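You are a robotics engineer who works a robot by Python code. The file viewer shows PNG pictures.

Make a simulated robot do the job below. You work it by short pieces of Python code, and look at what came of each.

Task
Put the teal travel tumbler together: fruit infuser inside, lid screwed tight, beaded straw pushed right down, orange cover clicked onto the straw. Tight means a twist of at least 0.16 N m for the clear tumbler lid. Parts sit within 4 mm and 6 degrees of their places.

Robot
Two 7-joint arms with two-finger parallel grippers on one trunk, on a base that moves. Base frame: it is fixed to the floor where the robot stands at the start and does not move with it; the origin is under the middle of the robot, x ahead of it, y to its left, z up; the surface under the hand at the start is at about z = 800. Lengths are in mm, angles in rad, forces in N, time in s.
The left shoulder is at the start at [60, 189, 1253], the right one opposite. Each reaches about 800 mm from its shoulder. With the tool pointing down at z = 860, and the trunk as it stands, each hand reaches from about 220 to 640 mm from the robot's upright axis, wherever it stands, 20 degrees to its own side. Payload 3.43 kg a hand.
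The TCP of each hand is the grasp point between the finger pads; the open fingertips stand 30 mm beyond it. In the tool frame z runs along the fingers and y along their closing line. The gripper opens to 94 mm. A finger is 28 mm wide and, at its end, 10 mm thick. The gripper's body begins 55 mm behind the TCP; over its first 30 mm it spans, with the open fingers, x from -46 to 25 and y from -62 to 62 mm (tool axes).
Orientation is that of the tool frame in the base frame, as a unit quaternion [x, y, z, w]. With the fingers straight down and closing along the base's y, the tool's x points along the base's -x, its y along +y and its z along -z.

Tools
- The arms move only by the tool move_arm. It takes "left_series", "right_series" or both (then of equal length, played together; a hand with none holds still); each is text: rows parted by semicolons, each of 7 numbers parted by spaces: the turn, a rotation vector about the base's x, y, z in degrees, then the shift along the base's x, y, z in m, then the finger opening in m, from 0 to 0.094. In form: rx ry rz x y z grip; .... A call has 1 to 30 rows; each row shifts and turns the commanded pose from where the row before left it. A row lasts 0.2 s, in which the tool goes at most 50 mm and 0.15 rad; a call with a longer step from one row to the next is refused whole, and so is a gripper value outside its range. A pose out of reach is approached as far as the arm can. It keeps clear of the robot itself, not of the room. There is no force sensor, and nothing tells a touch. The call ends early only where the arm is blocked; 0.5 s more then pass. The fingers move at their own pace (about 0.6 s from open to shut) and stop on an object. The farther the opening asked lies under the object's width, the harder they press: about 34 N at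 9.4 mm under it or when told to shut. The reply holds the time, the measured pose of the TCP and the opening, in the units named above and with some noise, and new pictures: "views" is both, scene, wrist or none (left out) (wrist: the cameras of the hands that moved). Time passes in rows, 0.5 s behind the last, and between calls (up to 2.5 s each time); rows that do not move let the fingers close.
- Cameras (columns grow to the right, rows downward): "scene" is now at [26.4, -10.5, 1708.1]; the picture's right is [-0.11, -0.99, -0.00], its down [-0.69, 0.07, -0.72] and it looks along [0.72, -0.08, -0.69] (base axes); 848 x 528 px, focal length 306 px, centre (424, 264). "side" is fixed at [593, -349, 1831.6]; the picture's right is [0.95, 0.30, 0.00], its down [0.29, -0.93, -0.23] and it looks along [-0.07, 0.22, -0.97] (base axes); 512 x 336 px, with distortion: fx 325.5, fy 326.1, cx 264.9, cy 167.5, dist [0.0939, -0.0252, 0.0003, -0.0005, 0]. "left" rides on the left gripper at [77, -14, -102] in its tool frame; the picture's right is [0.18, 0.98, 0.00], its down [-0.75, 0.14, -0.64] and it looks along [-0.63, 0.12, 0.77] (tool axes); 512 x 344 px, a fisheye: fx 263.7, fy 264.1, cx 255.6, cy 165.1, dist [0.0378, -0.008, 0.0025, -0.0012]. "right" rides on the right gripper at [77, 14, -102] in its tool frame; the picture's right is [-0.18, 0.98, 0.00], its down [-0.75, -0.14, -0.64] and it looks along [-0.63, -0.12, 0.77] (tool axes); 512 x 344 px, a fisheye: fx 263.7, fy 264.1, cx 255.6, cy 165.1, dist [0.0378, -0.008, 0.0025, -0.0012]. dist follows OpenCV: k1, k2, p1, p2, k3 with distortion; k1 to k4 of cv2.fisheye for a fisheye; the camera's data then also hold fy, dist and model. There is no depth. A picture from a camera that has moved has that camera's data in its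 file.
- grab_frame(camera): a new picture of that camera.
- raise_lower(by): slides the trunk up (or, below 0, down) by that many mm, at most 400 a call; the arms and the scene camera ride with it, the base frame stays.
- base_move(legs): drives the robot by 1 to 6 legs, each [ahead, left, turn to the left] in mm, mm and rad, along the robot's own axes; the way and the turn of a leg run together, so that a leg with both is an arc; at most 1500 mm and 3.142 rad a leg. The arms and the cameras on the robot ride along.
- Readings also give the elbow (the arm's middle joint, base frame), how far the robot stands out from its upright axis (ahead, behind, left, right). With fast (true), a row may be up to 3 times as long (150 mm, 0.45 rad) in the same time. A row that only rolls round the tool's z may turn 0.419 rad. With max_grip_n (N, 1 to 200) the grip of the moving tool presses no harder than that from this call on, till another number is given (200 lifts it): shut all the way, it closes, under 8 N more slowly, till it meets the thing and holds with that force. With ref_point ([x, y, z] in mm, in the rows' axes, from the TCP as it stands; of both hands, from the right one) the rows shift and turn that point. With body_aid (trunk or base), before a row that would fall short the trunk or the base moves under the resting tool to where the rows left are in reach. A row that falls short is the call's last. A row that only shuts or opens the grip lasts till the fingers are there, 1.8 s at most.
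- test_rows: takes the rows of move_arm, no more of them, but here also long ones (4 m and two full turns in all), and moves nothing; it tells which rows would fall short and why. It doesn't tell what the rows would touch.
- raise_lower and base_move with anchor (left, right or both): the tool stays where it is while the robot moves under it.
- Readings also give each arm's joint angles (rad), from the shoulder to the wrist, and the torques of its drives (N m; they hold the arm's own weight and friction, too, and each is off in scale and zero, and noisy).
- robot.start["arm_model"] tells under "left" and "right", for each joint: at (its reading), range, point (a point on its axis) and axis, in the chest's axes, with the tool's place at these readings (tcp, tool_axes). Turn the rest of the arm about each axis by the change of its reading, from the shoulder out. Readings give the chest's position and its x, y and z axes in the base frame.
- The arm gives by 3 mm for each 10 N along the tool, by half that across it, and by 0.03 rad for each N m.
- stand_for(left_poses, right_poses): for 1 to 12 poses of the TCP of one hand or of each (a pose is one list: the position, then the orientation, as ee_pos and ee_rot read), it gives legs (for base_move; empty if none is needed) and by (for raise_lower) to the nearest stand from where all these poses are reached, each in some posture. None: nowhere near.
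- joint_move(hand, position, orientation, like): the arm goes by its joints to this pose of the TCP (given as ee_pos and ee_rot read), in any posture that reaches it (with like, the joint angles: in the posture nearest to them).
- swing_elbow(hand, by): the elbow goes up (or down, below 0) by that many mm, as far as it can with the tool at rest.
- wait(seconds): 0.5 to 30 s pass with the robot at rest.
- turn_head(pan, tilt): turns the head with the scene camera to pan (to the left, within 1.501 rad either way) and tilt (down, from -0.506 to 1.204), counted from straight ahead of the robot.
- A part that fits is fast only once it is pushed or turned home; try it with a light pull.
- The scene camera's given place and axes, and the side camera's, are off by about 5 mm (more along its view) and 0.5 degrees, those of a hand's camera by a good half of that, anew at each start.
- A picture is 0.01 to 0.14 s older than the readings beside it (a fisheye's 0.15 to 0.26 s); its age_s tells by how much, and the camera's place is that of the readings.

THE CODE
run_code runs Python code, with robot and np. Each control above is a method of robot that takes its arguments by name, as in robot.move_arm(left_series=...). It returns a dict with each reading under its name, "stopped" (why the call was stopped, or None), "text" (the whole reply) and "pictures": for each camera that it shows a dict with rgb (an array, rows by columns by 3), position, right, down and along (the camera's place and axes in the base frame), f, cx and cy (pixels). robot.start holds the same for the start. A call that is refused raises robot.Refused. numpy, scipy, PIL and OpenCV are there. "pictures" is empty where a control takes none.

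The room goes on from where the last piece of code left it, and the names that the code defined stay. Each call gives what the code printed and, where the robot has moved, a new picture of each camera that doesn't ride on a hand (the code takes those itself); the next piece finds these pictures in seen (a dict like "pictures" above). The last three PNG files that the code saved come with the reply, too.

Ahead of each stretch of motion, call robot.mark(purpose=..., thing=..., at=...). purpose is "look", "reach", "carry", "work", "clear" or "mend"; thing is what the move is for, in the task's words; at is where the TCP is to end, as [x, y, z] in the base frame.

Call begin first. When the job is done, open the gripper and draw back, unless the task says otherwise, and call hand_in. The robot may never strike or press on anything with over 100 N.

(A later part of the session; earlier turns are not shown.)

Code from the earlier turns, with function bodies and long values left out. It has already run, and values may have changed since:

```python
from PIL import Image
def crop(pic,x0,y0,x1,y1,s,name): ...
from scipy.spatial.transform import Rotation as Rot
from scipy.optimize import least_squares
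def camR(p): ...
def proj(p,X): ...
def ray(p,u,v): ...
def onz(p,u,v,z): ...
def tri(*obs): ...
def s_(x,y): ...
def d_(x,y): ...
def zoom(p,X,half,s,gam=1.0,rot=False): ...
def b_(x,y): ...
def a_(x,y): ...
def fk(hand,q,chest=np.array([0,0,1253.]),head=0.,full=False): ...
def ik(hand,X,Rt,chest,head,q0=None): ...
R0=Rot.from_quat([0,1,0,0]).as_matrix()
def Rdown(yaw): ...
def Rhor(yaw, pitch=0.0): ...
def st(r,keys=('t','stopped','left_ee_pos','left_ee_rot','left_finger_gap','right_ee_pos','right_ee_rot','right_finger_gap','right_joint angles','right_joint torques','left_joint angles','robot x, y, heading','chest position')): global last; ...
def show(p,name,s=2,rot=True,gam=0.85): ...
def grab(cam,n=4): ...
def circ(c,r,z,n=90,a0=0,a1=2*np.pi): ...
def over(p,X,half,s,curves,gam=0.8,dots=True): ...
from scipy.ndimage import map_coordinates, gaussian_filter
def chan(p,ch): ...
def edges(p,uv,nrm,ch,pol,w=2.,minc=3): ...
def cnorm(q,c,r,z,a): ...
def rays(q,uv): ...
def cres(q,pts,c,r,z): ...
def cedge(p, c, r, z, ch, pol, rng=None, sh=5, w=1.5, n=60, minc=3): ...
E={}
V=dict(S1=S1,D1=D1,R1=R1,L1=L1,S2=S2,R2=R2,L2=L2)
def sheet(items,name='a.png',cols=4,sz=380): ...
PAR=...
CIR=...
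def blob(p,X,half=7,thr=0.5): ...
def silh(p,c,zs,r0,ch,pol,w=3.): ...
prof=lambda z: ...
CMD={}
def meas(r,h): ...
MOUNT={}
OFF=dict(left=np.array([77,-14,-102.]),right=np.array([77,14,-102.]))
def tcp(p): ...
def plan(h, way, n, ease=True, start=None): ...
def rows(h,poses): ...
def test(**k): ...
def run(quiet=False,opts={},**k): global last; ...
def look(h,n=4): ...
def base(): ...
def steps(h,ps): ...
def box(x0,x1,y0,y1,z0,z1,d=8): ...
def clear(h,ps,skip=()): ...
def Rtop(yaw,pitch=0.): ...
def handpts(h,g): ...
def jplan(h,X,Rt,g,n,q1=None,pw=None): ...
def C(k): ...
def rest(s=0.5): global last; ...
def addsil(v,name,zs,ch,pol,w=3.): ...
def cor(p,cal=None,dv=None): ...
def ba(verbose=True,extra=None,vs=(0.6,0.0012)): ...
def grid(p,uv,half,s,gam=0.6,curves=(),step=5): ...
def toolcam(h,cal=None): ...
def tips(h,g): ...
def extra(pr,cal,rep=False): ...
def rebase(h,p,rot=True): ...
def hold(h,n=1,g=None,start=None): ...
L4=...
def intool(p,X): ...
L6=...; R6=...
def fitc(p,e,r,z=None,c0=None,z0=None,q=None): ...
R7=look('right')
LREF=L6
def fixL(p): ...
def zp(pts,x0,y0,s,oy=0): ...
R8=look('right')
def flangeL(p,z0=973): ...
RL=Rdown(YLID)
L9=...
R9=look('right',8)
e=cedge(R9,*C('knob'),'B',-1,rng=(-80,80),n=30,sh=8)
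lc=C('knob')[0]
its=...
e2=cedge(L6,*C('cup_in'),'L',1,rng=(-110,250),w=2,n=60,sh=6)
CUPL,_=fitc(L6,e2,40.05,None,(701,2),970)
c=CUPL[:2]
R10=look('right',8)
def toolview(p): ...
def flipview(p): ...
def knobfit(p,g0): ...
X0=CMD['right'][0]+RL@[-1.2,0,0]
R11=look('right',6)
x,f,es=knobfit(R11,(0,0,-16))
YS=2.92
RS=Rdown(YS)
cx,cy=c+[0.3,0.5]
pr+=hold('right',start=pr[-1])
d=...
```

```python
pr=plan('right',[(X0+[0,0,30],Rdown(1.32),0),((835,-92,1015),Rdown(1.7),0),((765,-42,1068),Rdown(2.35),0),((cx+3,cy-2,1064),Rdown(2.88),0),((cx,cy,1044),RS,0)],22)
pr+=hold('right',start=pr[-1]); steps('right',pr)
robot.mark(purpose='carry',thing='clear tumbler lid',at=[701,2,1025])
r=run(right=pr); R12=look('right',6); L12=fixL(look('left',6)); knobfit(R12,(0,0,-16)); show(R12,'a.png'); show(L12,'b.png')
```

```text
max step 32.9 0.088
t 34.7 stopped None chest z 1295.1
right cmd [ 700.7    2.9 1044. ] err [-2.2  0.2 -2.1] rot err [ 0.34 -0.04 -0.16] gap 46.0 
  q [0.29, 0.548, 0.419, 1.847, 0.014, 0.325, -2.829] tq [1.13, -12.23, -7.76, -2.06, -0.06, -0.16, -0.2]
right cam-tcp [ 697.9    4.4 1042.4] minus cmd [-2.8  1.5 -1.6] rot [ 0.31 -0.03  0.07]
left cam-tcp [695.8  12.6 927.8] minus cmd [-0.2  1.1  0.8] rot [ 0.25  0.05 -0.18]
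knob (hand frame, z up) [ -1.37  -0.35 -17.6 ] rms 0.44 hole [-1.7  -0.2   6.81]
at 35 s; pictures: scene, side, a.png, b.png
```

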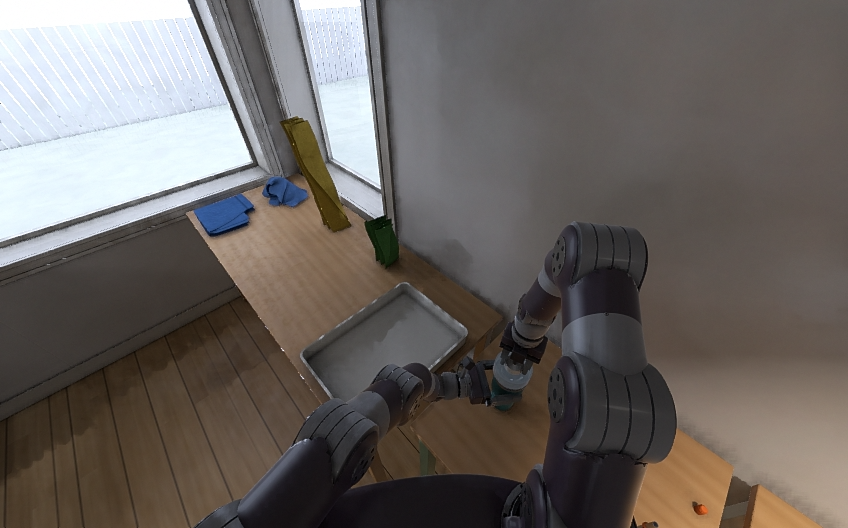

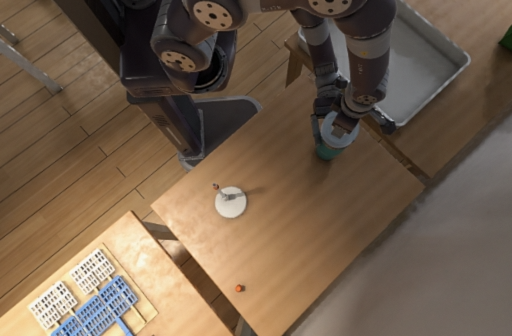

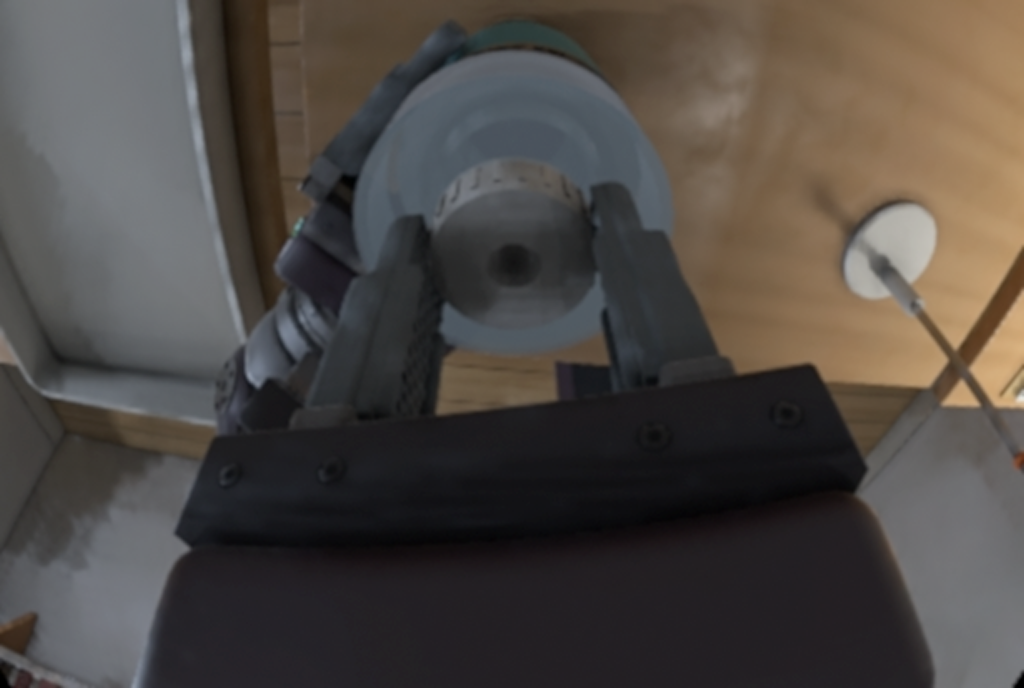

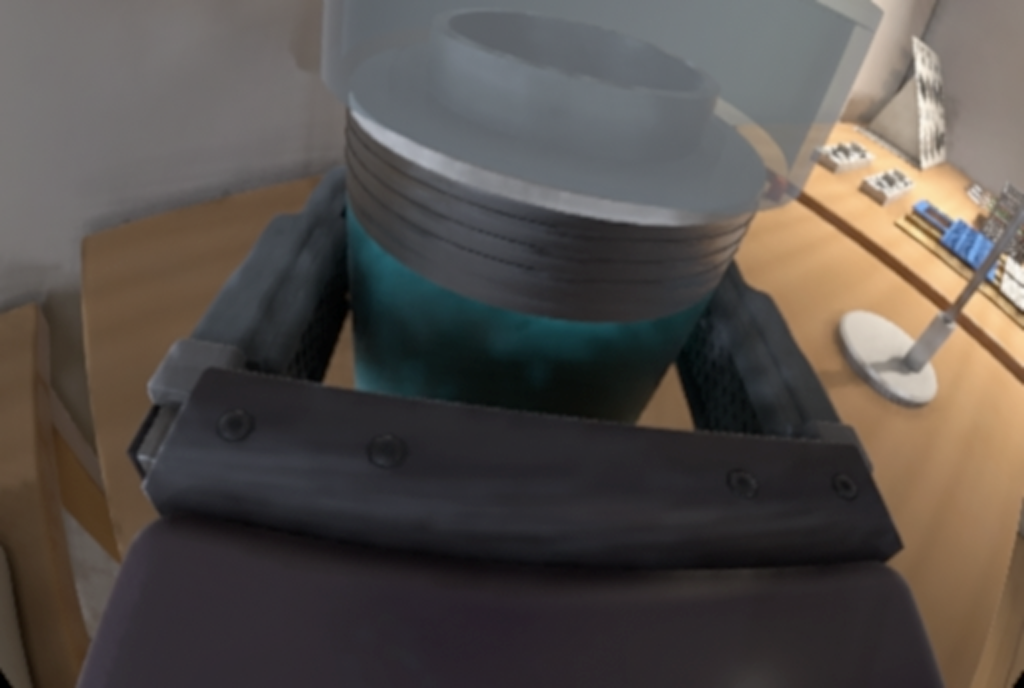

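```python
def lidL(p,z0,ref=None,c0=None,r=48.3,name=None):
    ref=ref or L9; d=dict(p); d['rgbf']=np.repeat(np.linalg.norm(p['rgbf']-ref['rgbf']*np.median(p['rgbf'][200:330,150:400])/np.median(ref['rgbf'][200:330,150:400]),axis=2)[...,None],3,2)
    x=np.array([*(c if c0 is None else c0),z0]); q=cor(p)
    for sh,w in((6,2.5),(0,1.5)):
        e=cedge(p,x[:2],r,x[2],'L',0,rng=(-62,62),sh=sh,w=w,n=60,minc=1.5)
        so=silh(p,x[:2],np.arange(x[2]+3,min(x[2]+28,1003),1.5),r,'BR',-1,w=4 if sh else 2); s_=np.vstack([a[2][~np.isnan(a[0])] for a in so])
        def f(y):
            dd=rays(q,s_); dv=y[:2]-q['position'][:2]; hn=np.linalg.norm(dd[:,:2],axis=1); h=dd[:,:2]/hn[:,None]
            return np.r_[cres(q,e,y[:2],r,y[2]),(np.abs(h[:,0]*dv[1]-h[:,1]*dv[0])-r)*2]
        s=least_squares(f,x,loss='soft_l1',f_scale=.3); x=s.x
    print('lid bottom centre',x,'minus cup',x[:2]-c,'rms %.2f'%(np.median(np.abs(f(x)))*1.48),len(e),len(s_))
    if name: Image.fromarray(grid(q,(295,90),150,5,0.8,[e,s_,circ(x[:2],r,x[2])],10)[280:1250]).save(name)
    return x
x=lidL(L12,978,name='a.png')
f=flipview(R12); 
e=cedge(f,(0,0),43.6,-93,'GR',1,rng=(-45,45),sh=5,n=30); print('band in hand frame',fitc(f,e,43.6,-(x[2]+63.8-949.6),(0,0)))
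el=cedge(f,(0,0),48.3,-32,'BR',-1,rng=(-100,-65),sh=1,n=14); el=np.vstack([el,cedge(f,(0,0),48.3,-32,'BR',-1,rng=(65,100),sh=1,n=14),cedge(f,(0,0),48.3,-32,'BR',-1,rng=(155,205),sh=1,n=14)]); print('lid top in hand frame',fitc(f,el,48.3,None,(0,0),-32))
Image.fromarray(over(cor(f),(0,0,-45),100,5,[e,el,circ((0,0),48.3,-32),circ((0,0),23,-15.5)],0.7)).save('b.png')
```

```text
lid bottom centre [701.42   2.34 975.45] minus cup [ 1.07 -0.1 ] rms 0.36 30 8
band in hand frame (array([-3.6 ,  3.22]), 0.18972148760922947)
lid top in hand frame (array([ -0.55,   0.08, -31.03]), 0.2281708675149614)
at 35 s; pictures: a.png, b.png
```

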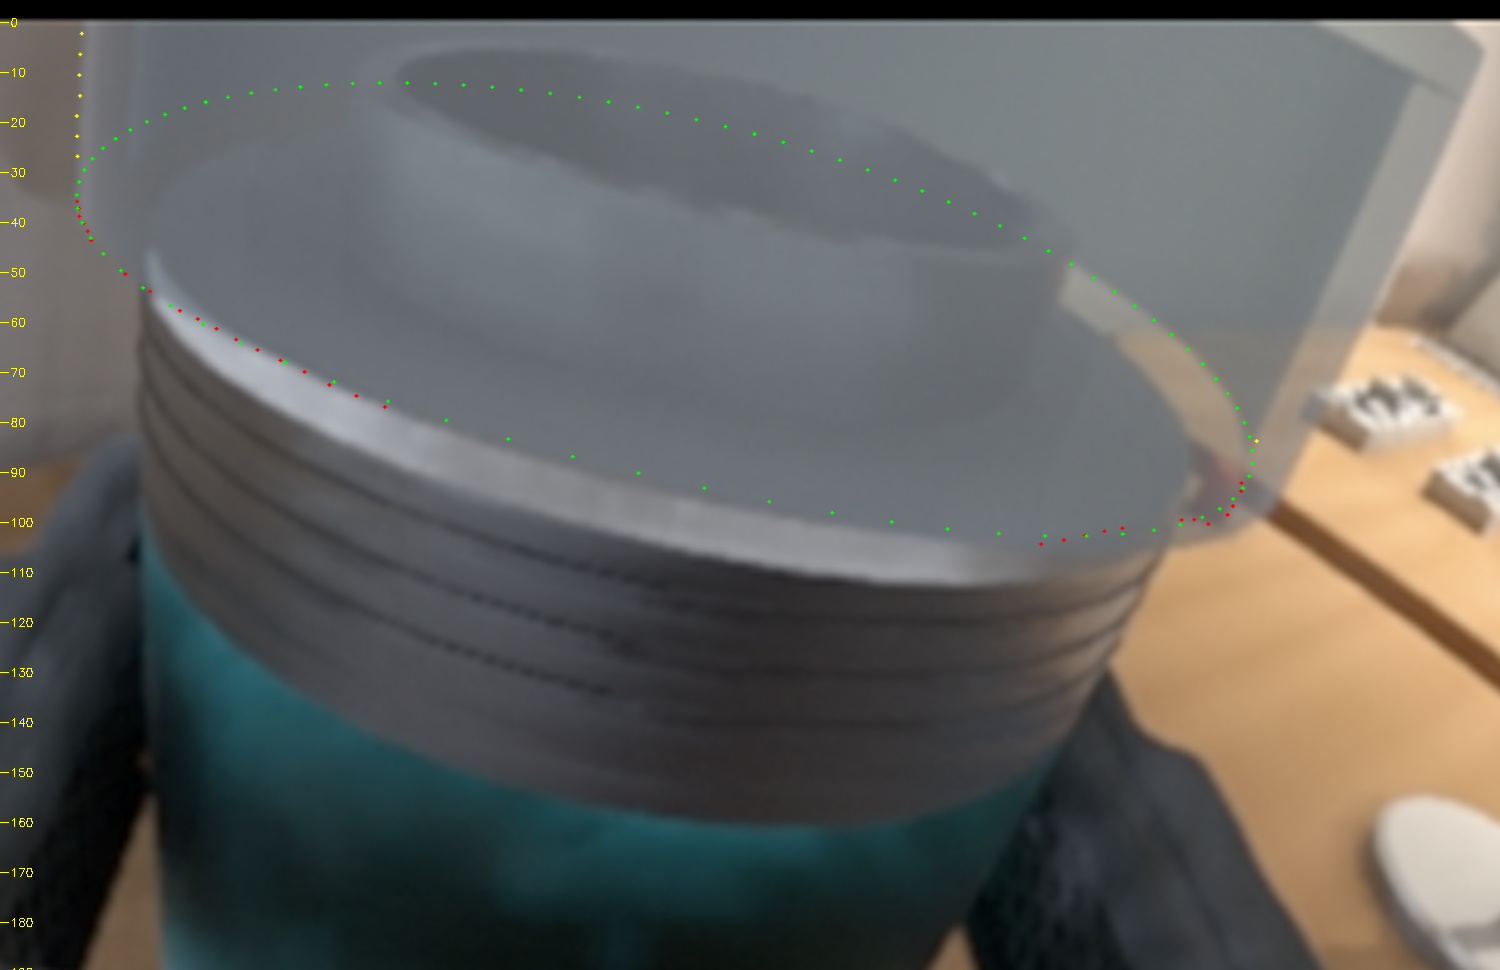

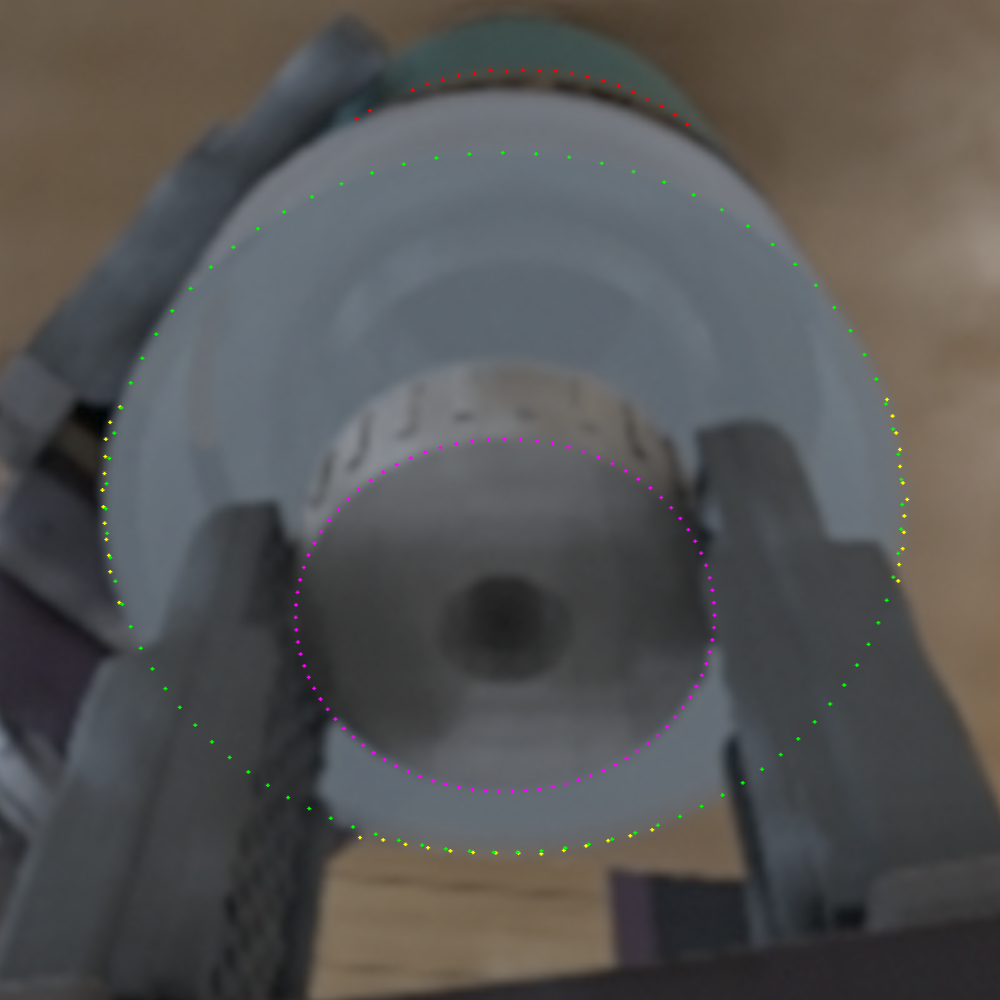

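```python
def lidL(p,x,r=48.3,name=None,fixr=True):
    x=np.array(x,float); q=cor(p)
    for w in (2,1.5):
        e=cedge(p,x[:2],r,x[2],'L',0,rng=(-62,62),sh=0,w=w,n=60,minc=1.5)
        so=silh(p,x[:2],np.arange(x[2]+3,min(x[2]+28,1003),1.5),r,'L',0,w=w); s_=np.vstack([a[2][~np.isnan(a[0])] for a in so])
        f=lambda y:lidres(q,e,s_,y,r)
        s=least_squares(f,x,loss='soft_l1',f_scale=.3); x=s.x
    print('lid bottom centre',x,'minus cup',x[:2]-c,'rms %.2f'%(np.median(np.abs(f(x)))*1.48),len(e),len(s_))
    if name: Image.fromarray(grid(q,(295,90),150,5,0.8,[e,s_,circ(x[:2],r,x[2])],10)[280:1250]).save(name)
    return x
def lidres(q,e,s_,y,r):
    dd=rays(q,s_); dv=y[:2]-q['position'][:2]; hn=np.linalg.norm(dd[:,:2],axis=1); h=dd[:,:2]/hn[:,None]
    return np.r_[cres(q,e,y[:2],r,y[2]),(np.abs(h[:,0]*dv[1]-h[:,1]*dv[0])-r)*2]
s_=zp([(82,35),(78,150),(1280,500),(1340,370),(1420,190),(1470,80)],145,-60,5,280)
e=zp([(90,238),(125,275),(200,320),(350,398),(500,447),(700,498),(900,535),(1050,548),(1200,545),(1250,527)],145,-60,5,280)
s=least_squares(lambda y:lidres(cor(L12),e,s_,y,48.3),[701,2,976]); print(s.x,s.fun)
x=lidL(L12,s.x,name='a.png')
for rr in(47.8,48.8): lidL(L12,x,r=rr)
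```

```text
[699.31   4.67 976.31] [ 0.05 -0.13 -1.01  0.93  0.64  0.21 -0.17 -0.86  0.05  0.14  0.1   0.03  0.41 -0.09 -0.32  0.11]
lid bottom centre [699.19   4.76 976.34] minus cup [-1.16  2.33] rms 0.57 52 23
lid bottom centre [698.95   5.78 976.6 ] minus cup [-1.4   3.34] rms 0.42 52 20
lid bottom centre [699.46   3.69 976.04] minus cup [-0.89  1.26] rms 0.54 53 24
at 35 s; pictures: a.png
```

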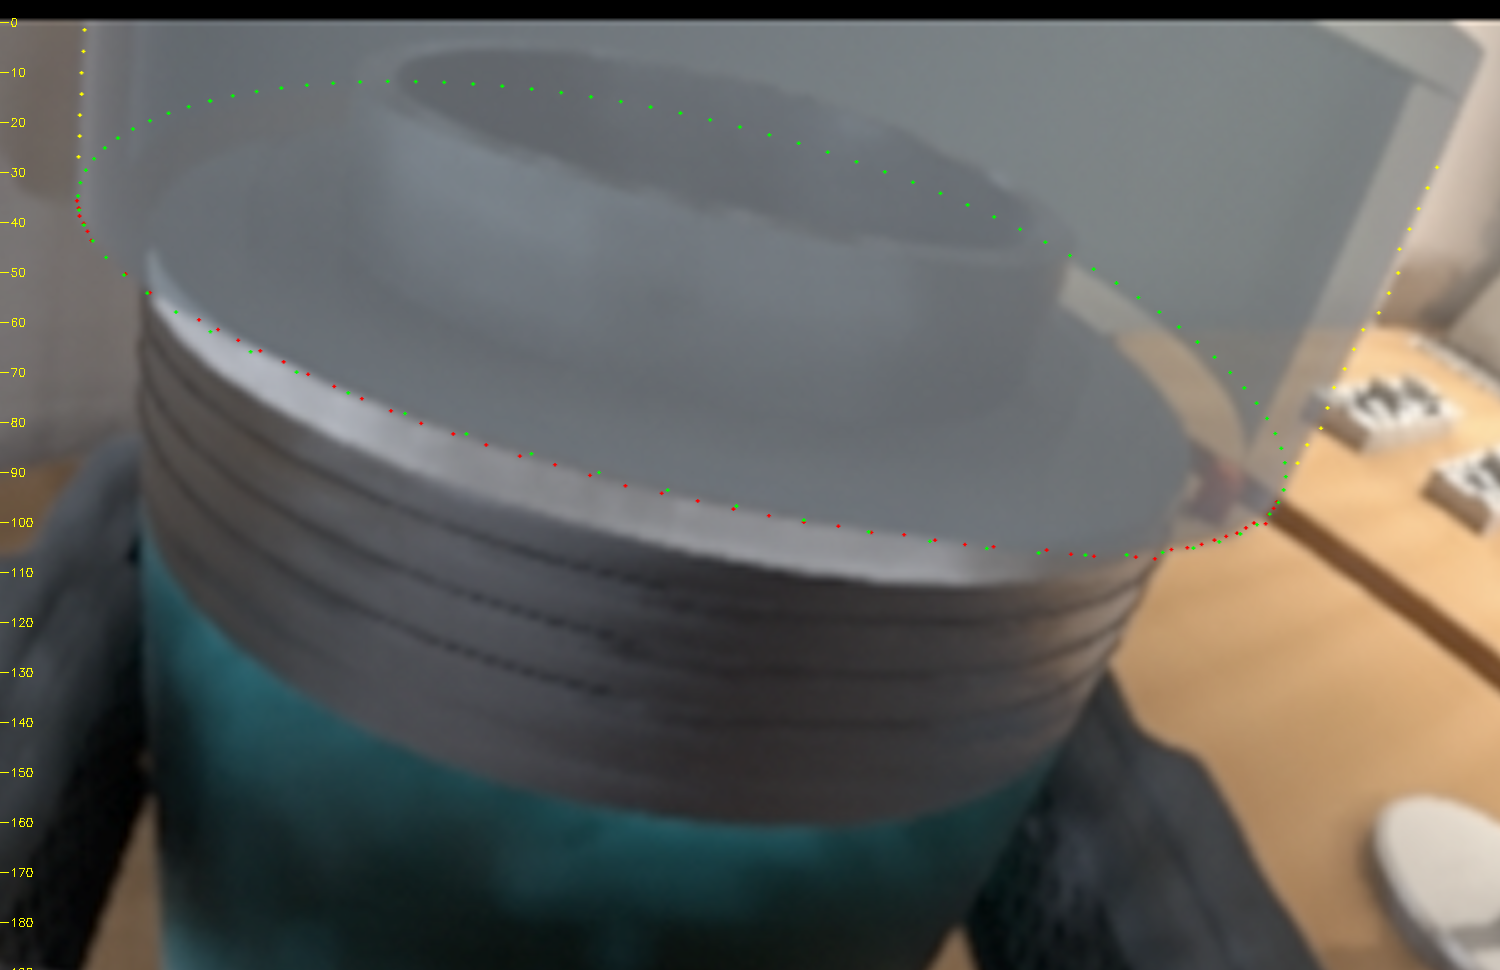

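```python
X0=CMD['right'][0].copy(); dxy=np.array([1.45,-2.7,0])
CMD['right'][1]=Rot.from_rotvec([np.radians(0.28),0,0]).as_matrix()@RS
pr=[(X0+dxy*.7,RS,0),(X0+dxy+[0,0,-1],RS,0),(X0+dxy+[0,0,-3],RS,0),(X0+dxy+[0,0,-6],RS,0),(X0+dxy+[0,0,-9],RS,0),(X0+dxy+[0,0,-11],RS,0)]; pr+=hold('right',start=pr[-1])
r=run(right=pr); R13=look('right',6); L13=fixL(look('left',6))
x=lidL(L13,[*c,965.4],name='a.png',r=48.1)
f=flipview(R13); Image.fromarray(over(cor(f),(0,0,-45),100,5,[circ((0,0),48.3,-32),circ((0,0),23,-15.5)],0.7)).save('b.png')
```

```text
t 36.2 stopped None chest z 1295.1
right cmd [ 702.1    0.2 1033. ] err [-1.9  1.9 -2.7] rot err [-0.24 -0.09 -0.05] gap 46.0 
  q [0.291, 0.581, 0.426, 1.824, -0.014, 0.307, -2.803] tq [0.24, -12.18, -8.19, -2.83, -0.22, -0.19, -0.14]
right cam-tcp [ 700.3    1.9 1030.2] minus cmd [-1.8  1.7 -2.8] rot [-0.2  -0.04  0.01]
left cam-tcp [695.8  12.6 927.8] minus cmd [-0.2  1.1  0.8] rot [ 0.24  0.07 -0.17]
lid bottom centre [701.07   2.36 965.58] minus cup [ 0.72 -0.07] rms 0.27 60 30
at 36 s; pictures: scene, side, a.png, b.png
```

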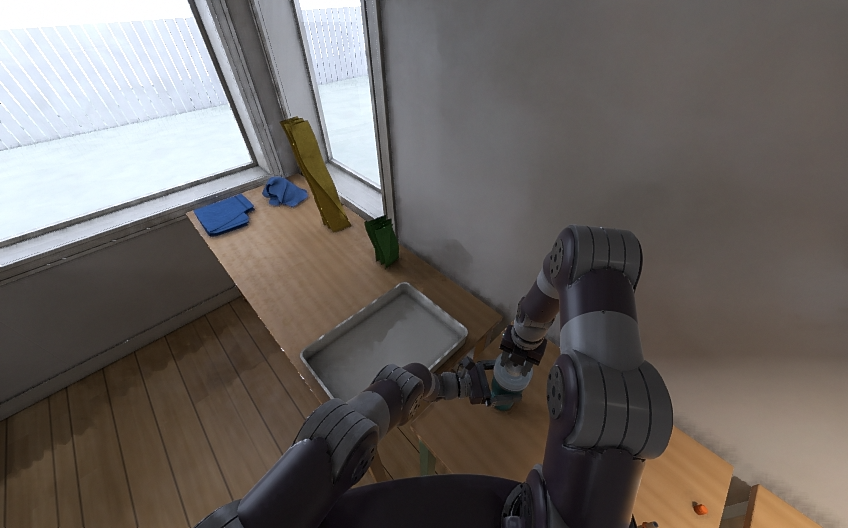

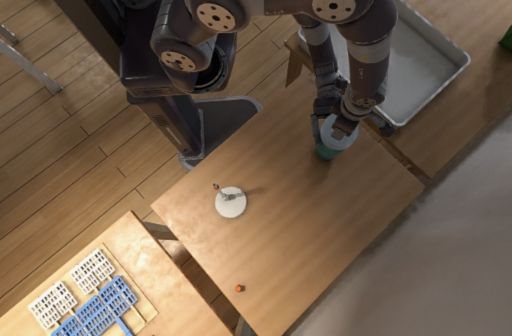

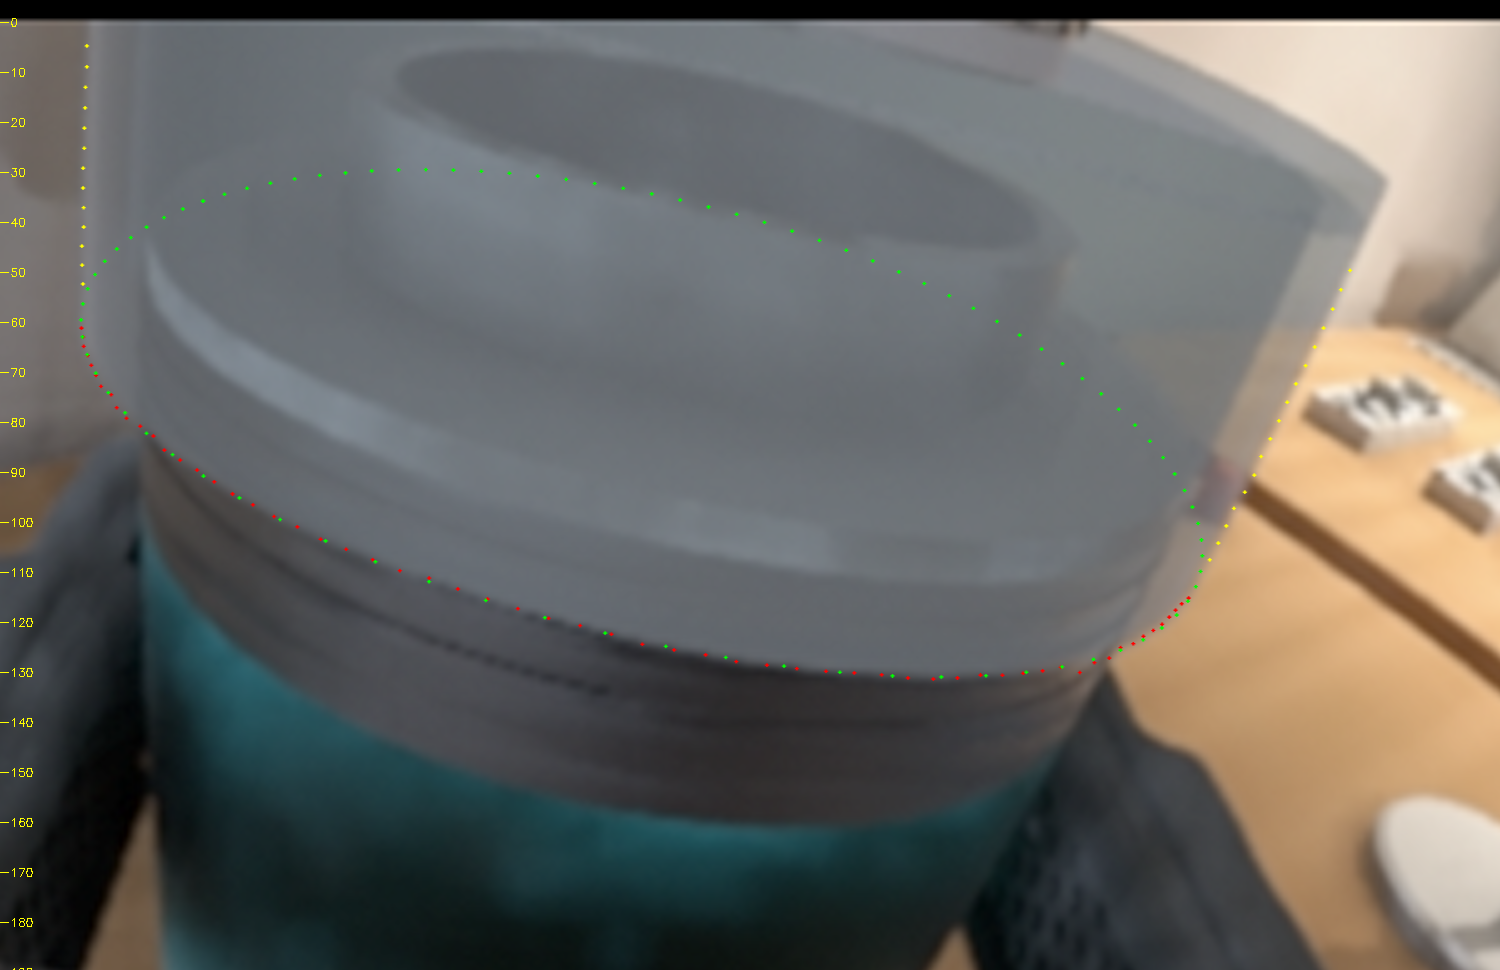

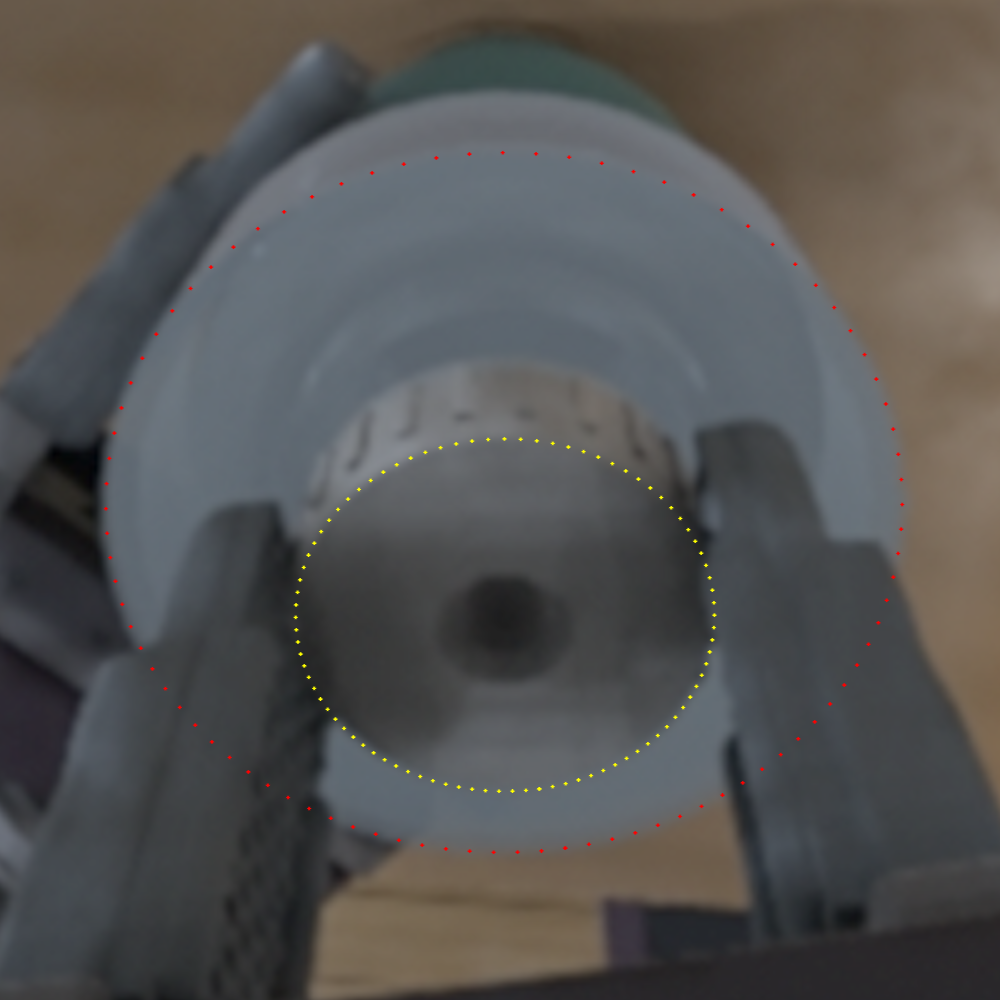

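```python
X0=CMD['right'][0].copy(); dxy=np.array([-0.5,0,0])
pr=[(X0+dxy+[0,0,-z],RS,0) for z in(2,4,5.5,6.5,6.5)]
r=run(right=pr); L14=fixL(look('left',6))
def findlid(p,zs,name=None):
    q=cor(p); I=gaussian_filter(chan(p,'L'),.6); a0=np.arctan2(*(q['position'][:2]-c)[::-1]); a=a0+np.radians(np.linspace(-50,50,50)); sc=[]
    for z in zs:
        uv,N=cnorm(q,c,48.1,z,a); sc.append(np.mean(map_coordinates(I,(uv-N).T[::-1],order=1)-map_coordinates(I,(uv+N).T[::-1],order=1)))
    return lidL(p,[*c,zs[int(np.argmax(sc))]],r=48.1,name=name)
x=findlid(L14,np.arange(950,967,.25),'a.png')
```

```text
t 37.3 stopped None chest z 1296.7
right cmd [ 701.6    0.2 1026.5] err [-2.6 -0.2  0.1] rot err [ 0.09 -0.24 -0.05] gap 46.0 
  q [0.297, 0.59, 0.431, 1.822, -0.002, 0.295, -2.82] tq [0.73, -8.75, -5.05, -0.86, -0.21, 0.11, -0.15]
left cam-tcp [695.7  12.1 927.9] minus cmd [-0.3  0.6  0.9] rot [ 0.33 -0.04 -0.18]
lid bottom centre [700.26   2.03 961.2 ] minus cup [-0.09 -0.4 ] rms 0.16 60 32
at 37 s; pictures: scene, side, a.png
```

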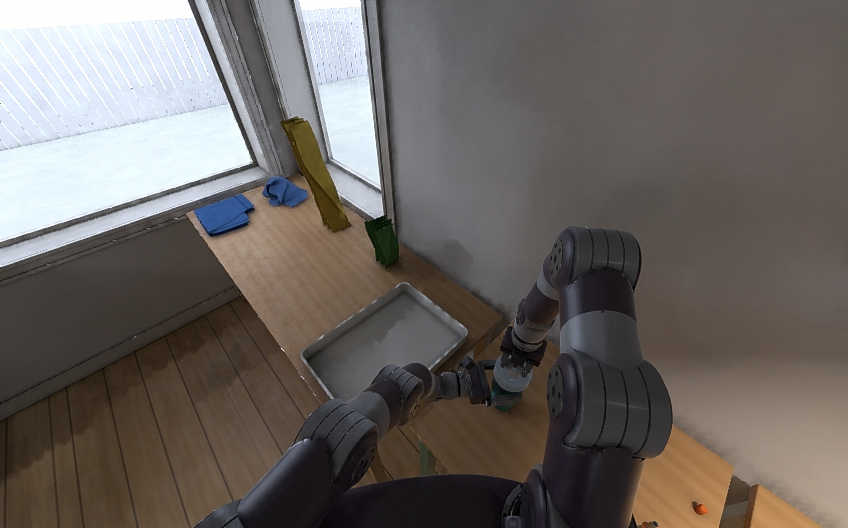

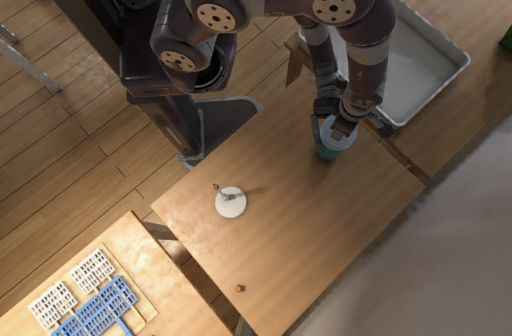

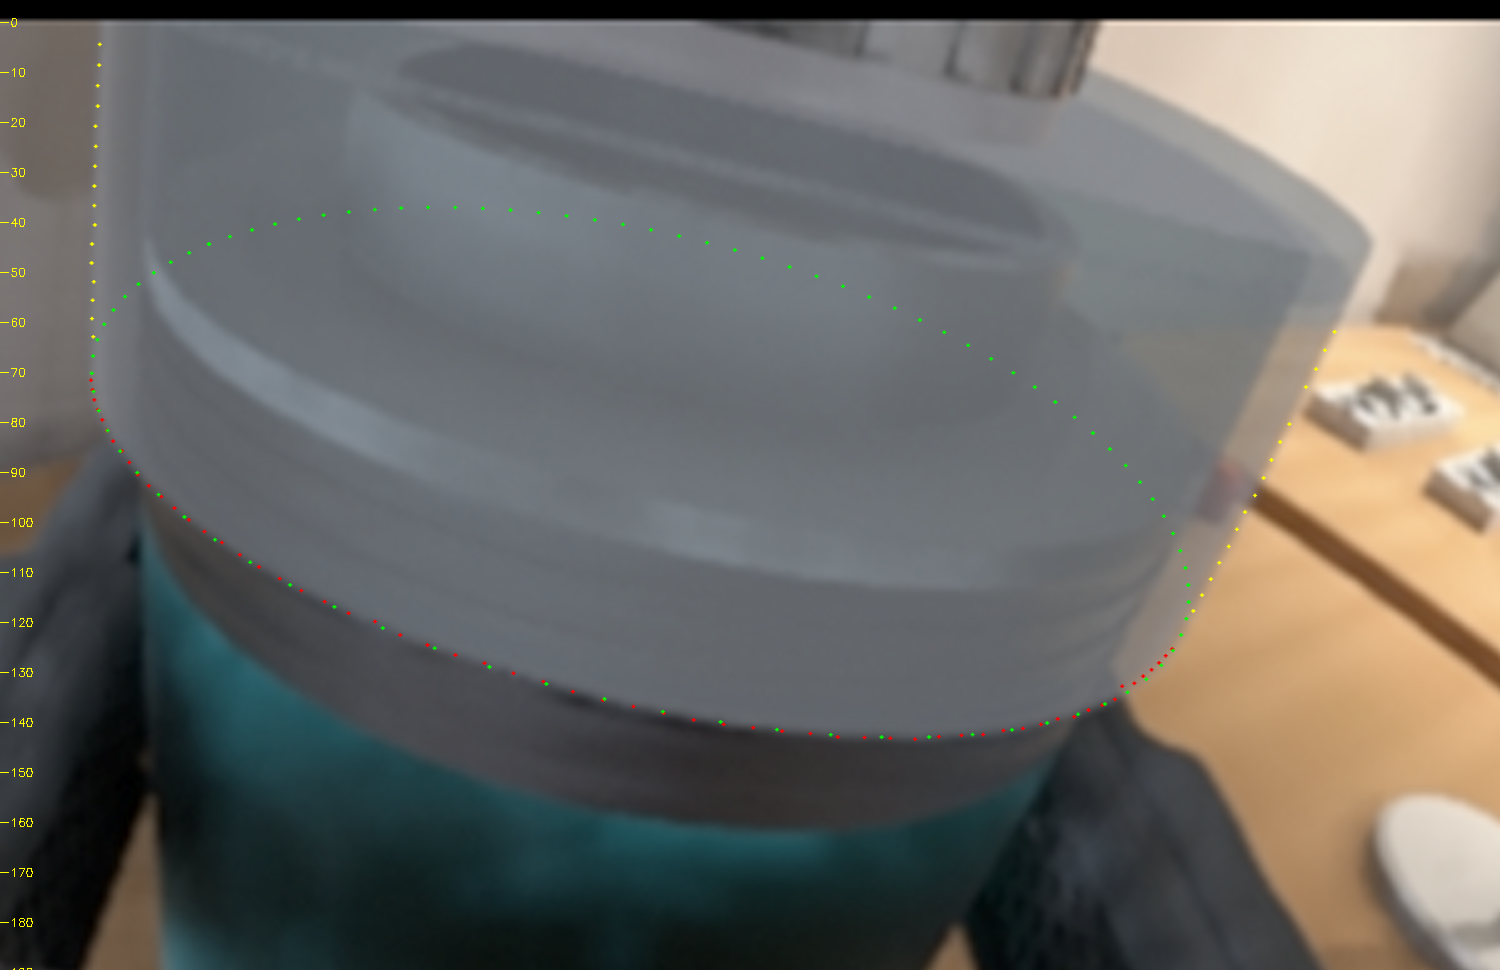

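```python
YAW=YS
def screw(da,dz,n,ease=True):
    global YAW
    X0=CMD['right'][0].copy(); v=np.ones(n)
    if ease and n>3: v[0]=v[-1]=.5
    t=np.cumsum(v)/v.sum(); pr=[(X0+[0,0,-dz*s],Rdown(YAW-da*s),0) for s in t]; pr+=hold('right',start=pr[-1]); YAW-=da
    r=run(right=pr); print('turned %.0f deg'%np.degrees(YS-YAW),'left tq',r['left_joint torques'],'left gap',r['left_finger_gap']); return r
robot.mark(purpose='work',thing='clear tumbler lid',at=[701,1,1022])
r=screw(2.5,0.8,18); R15=look('right',6); L15=fixL(look('left',6)); x=findlid(L15,np.arange(950,967,.25),'a.png')
def knobim(p): 
    f=flipview(p); return over(cor(f),(0,0,-25),55,7,[circ((0,0),23,-15.5,40)],0.7)
sheet([knobim(R13),knobim(R15)],'b.png',2,770)
```

```text
t 41.3 stopped None chest z 1296.6
right cmd [ 701.6    0.2 1025.7] err [-1.4  0.6 -0.4] rot err [-0.09 -0.14 -0.05] gap 46.0 
  q [0.295, 0.579, 0.457, 1.805, -0.005, 0.295, -0.318] tq [0.08, -10.58, -7.05, -2.14, 0.12, 0.07, -0.16]
turned 143 deg left tq [-0.73, -14.55, -8.26, -4.05, 0.04, -1.0, -0.14] left gap 88.0
right cam-tcp [ 700.1    1.4 1025.9] minus cmd [-1.5  1.2  0.2] rot [-0.06 -0.21  0.02]
left cam-tcp [696.2  12.7 927.1] minus cmd [0.1 1.2 0.1] rot [ 0.28  0.15 -0.25]
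lid bottom centre [700.44   1.62 959.77] minus cup [ 0.09 -0.82] rms 0.15 59 32
at 41 s; pictures: scene, side, a.png, b.png
```

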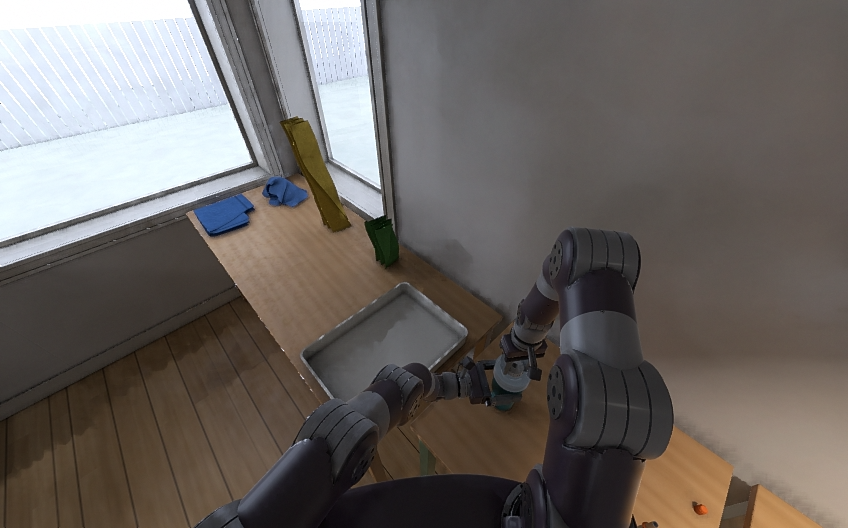

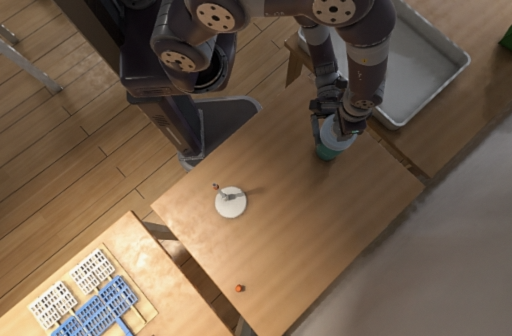

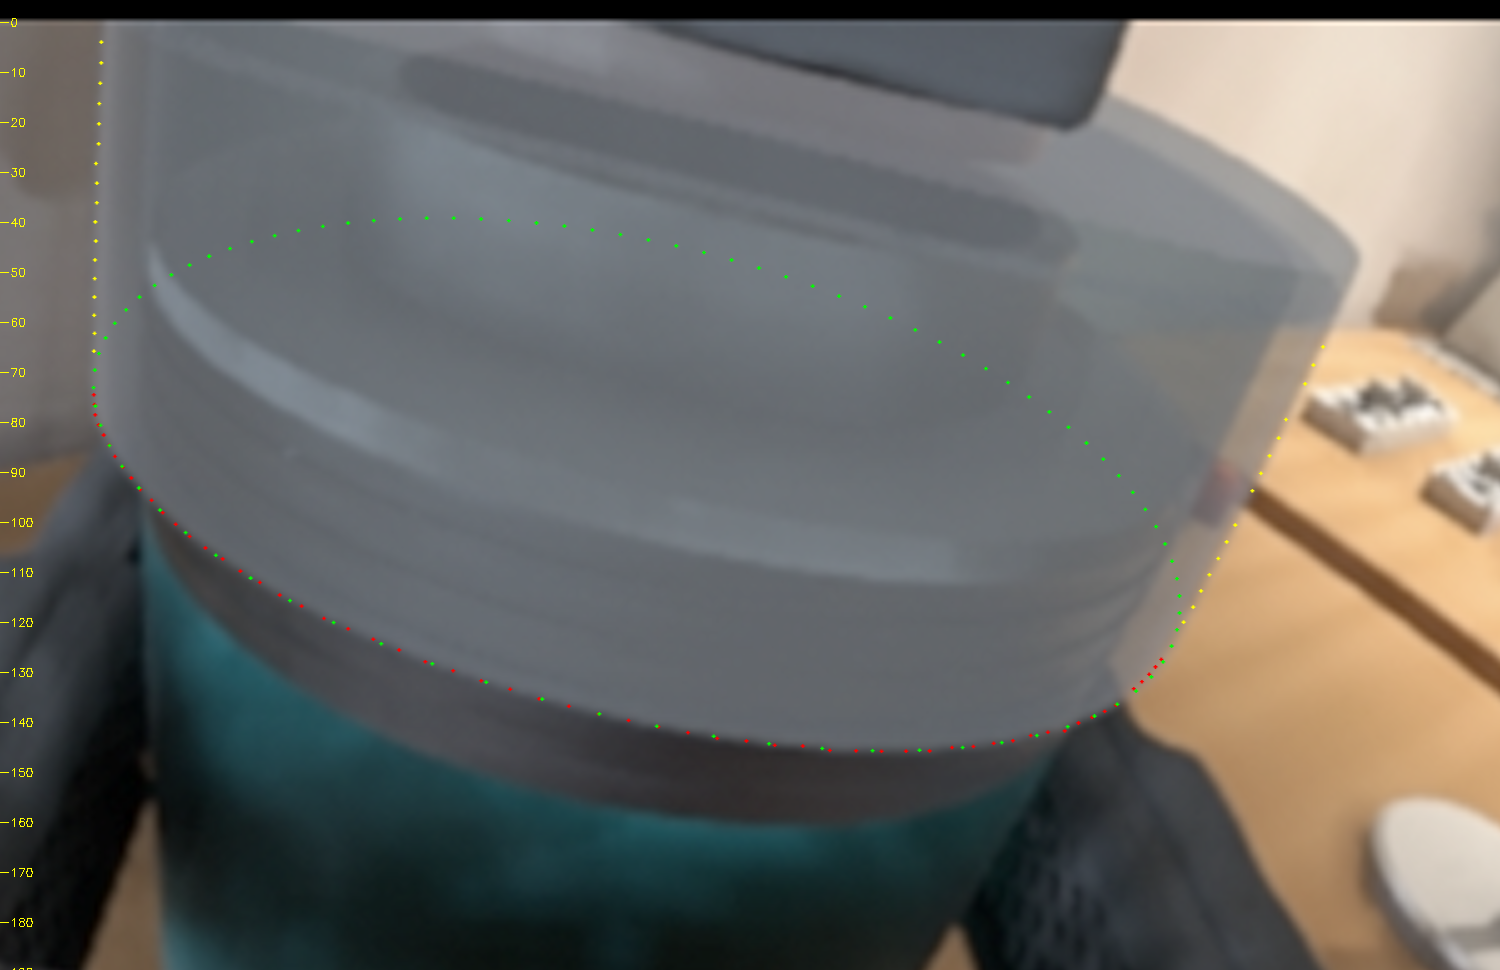

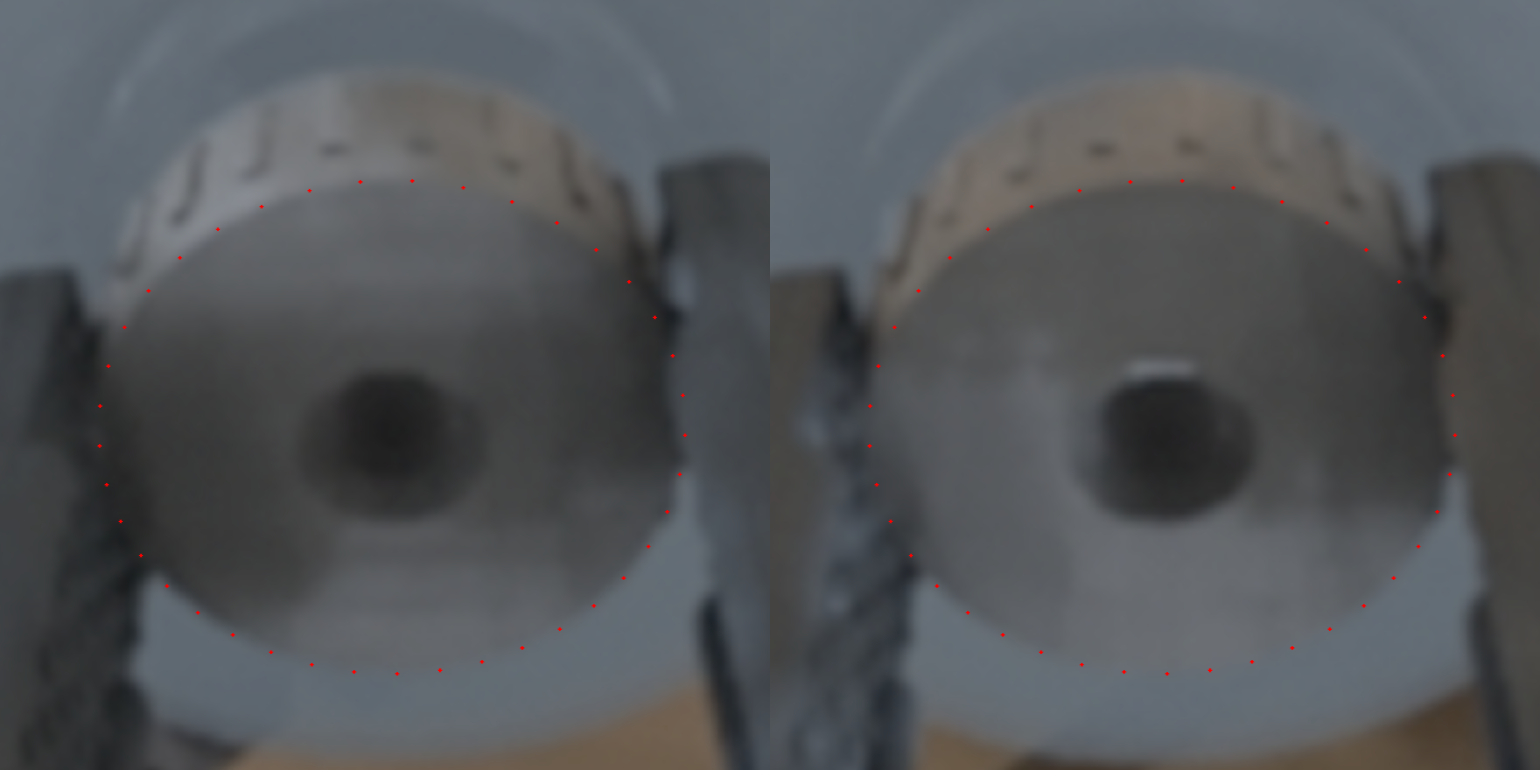

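```python
r=screw(2.2,1.2,16); R16=look('right',6); L16=fixL(look('left',6)); x=findlid(L16,np.arange(950,967,.25),'a.png')
sheet([knobim(R15),knobim(R16)],'b.png',2,770)
```

```text
t 44.9 stopped None chest z 1296.6
right cmd [ 701.6    0.2 1024.5] err [-1.6  1.  -0.3] rot err [-0.02 -0.16 -0.35] gap 46.0 
  q [0.293, 0.576, 0.473, 1.791, -0.01, 0.297, 1.895] tq [0.09, -10.87, -7.04, -2.06, -0.07, -0.14, -0.13]
turned 269 deg left tq [-0.6, -14.52, -8.65, -4.53, 0.16, -1.17, -0.12] left gap 87.9
right cam-tcp [ 701.7    2.2 1023.3] minus cmd [ 0.1  1.9 -1.2] rot [-0.1  -0.09 -0.29]
left cam-tcp [696.1  13.  927.2] minus cmd [0.1 1.5 0.2] rot [ 0.23  0.17 -0.24]
lid bottom centre [700.47   1.53 958.4 ] minus cup [ 0.12 -0.91] rms 0.13 59 33
at 45 s; pictures: scene, side, a.png, b.png
```

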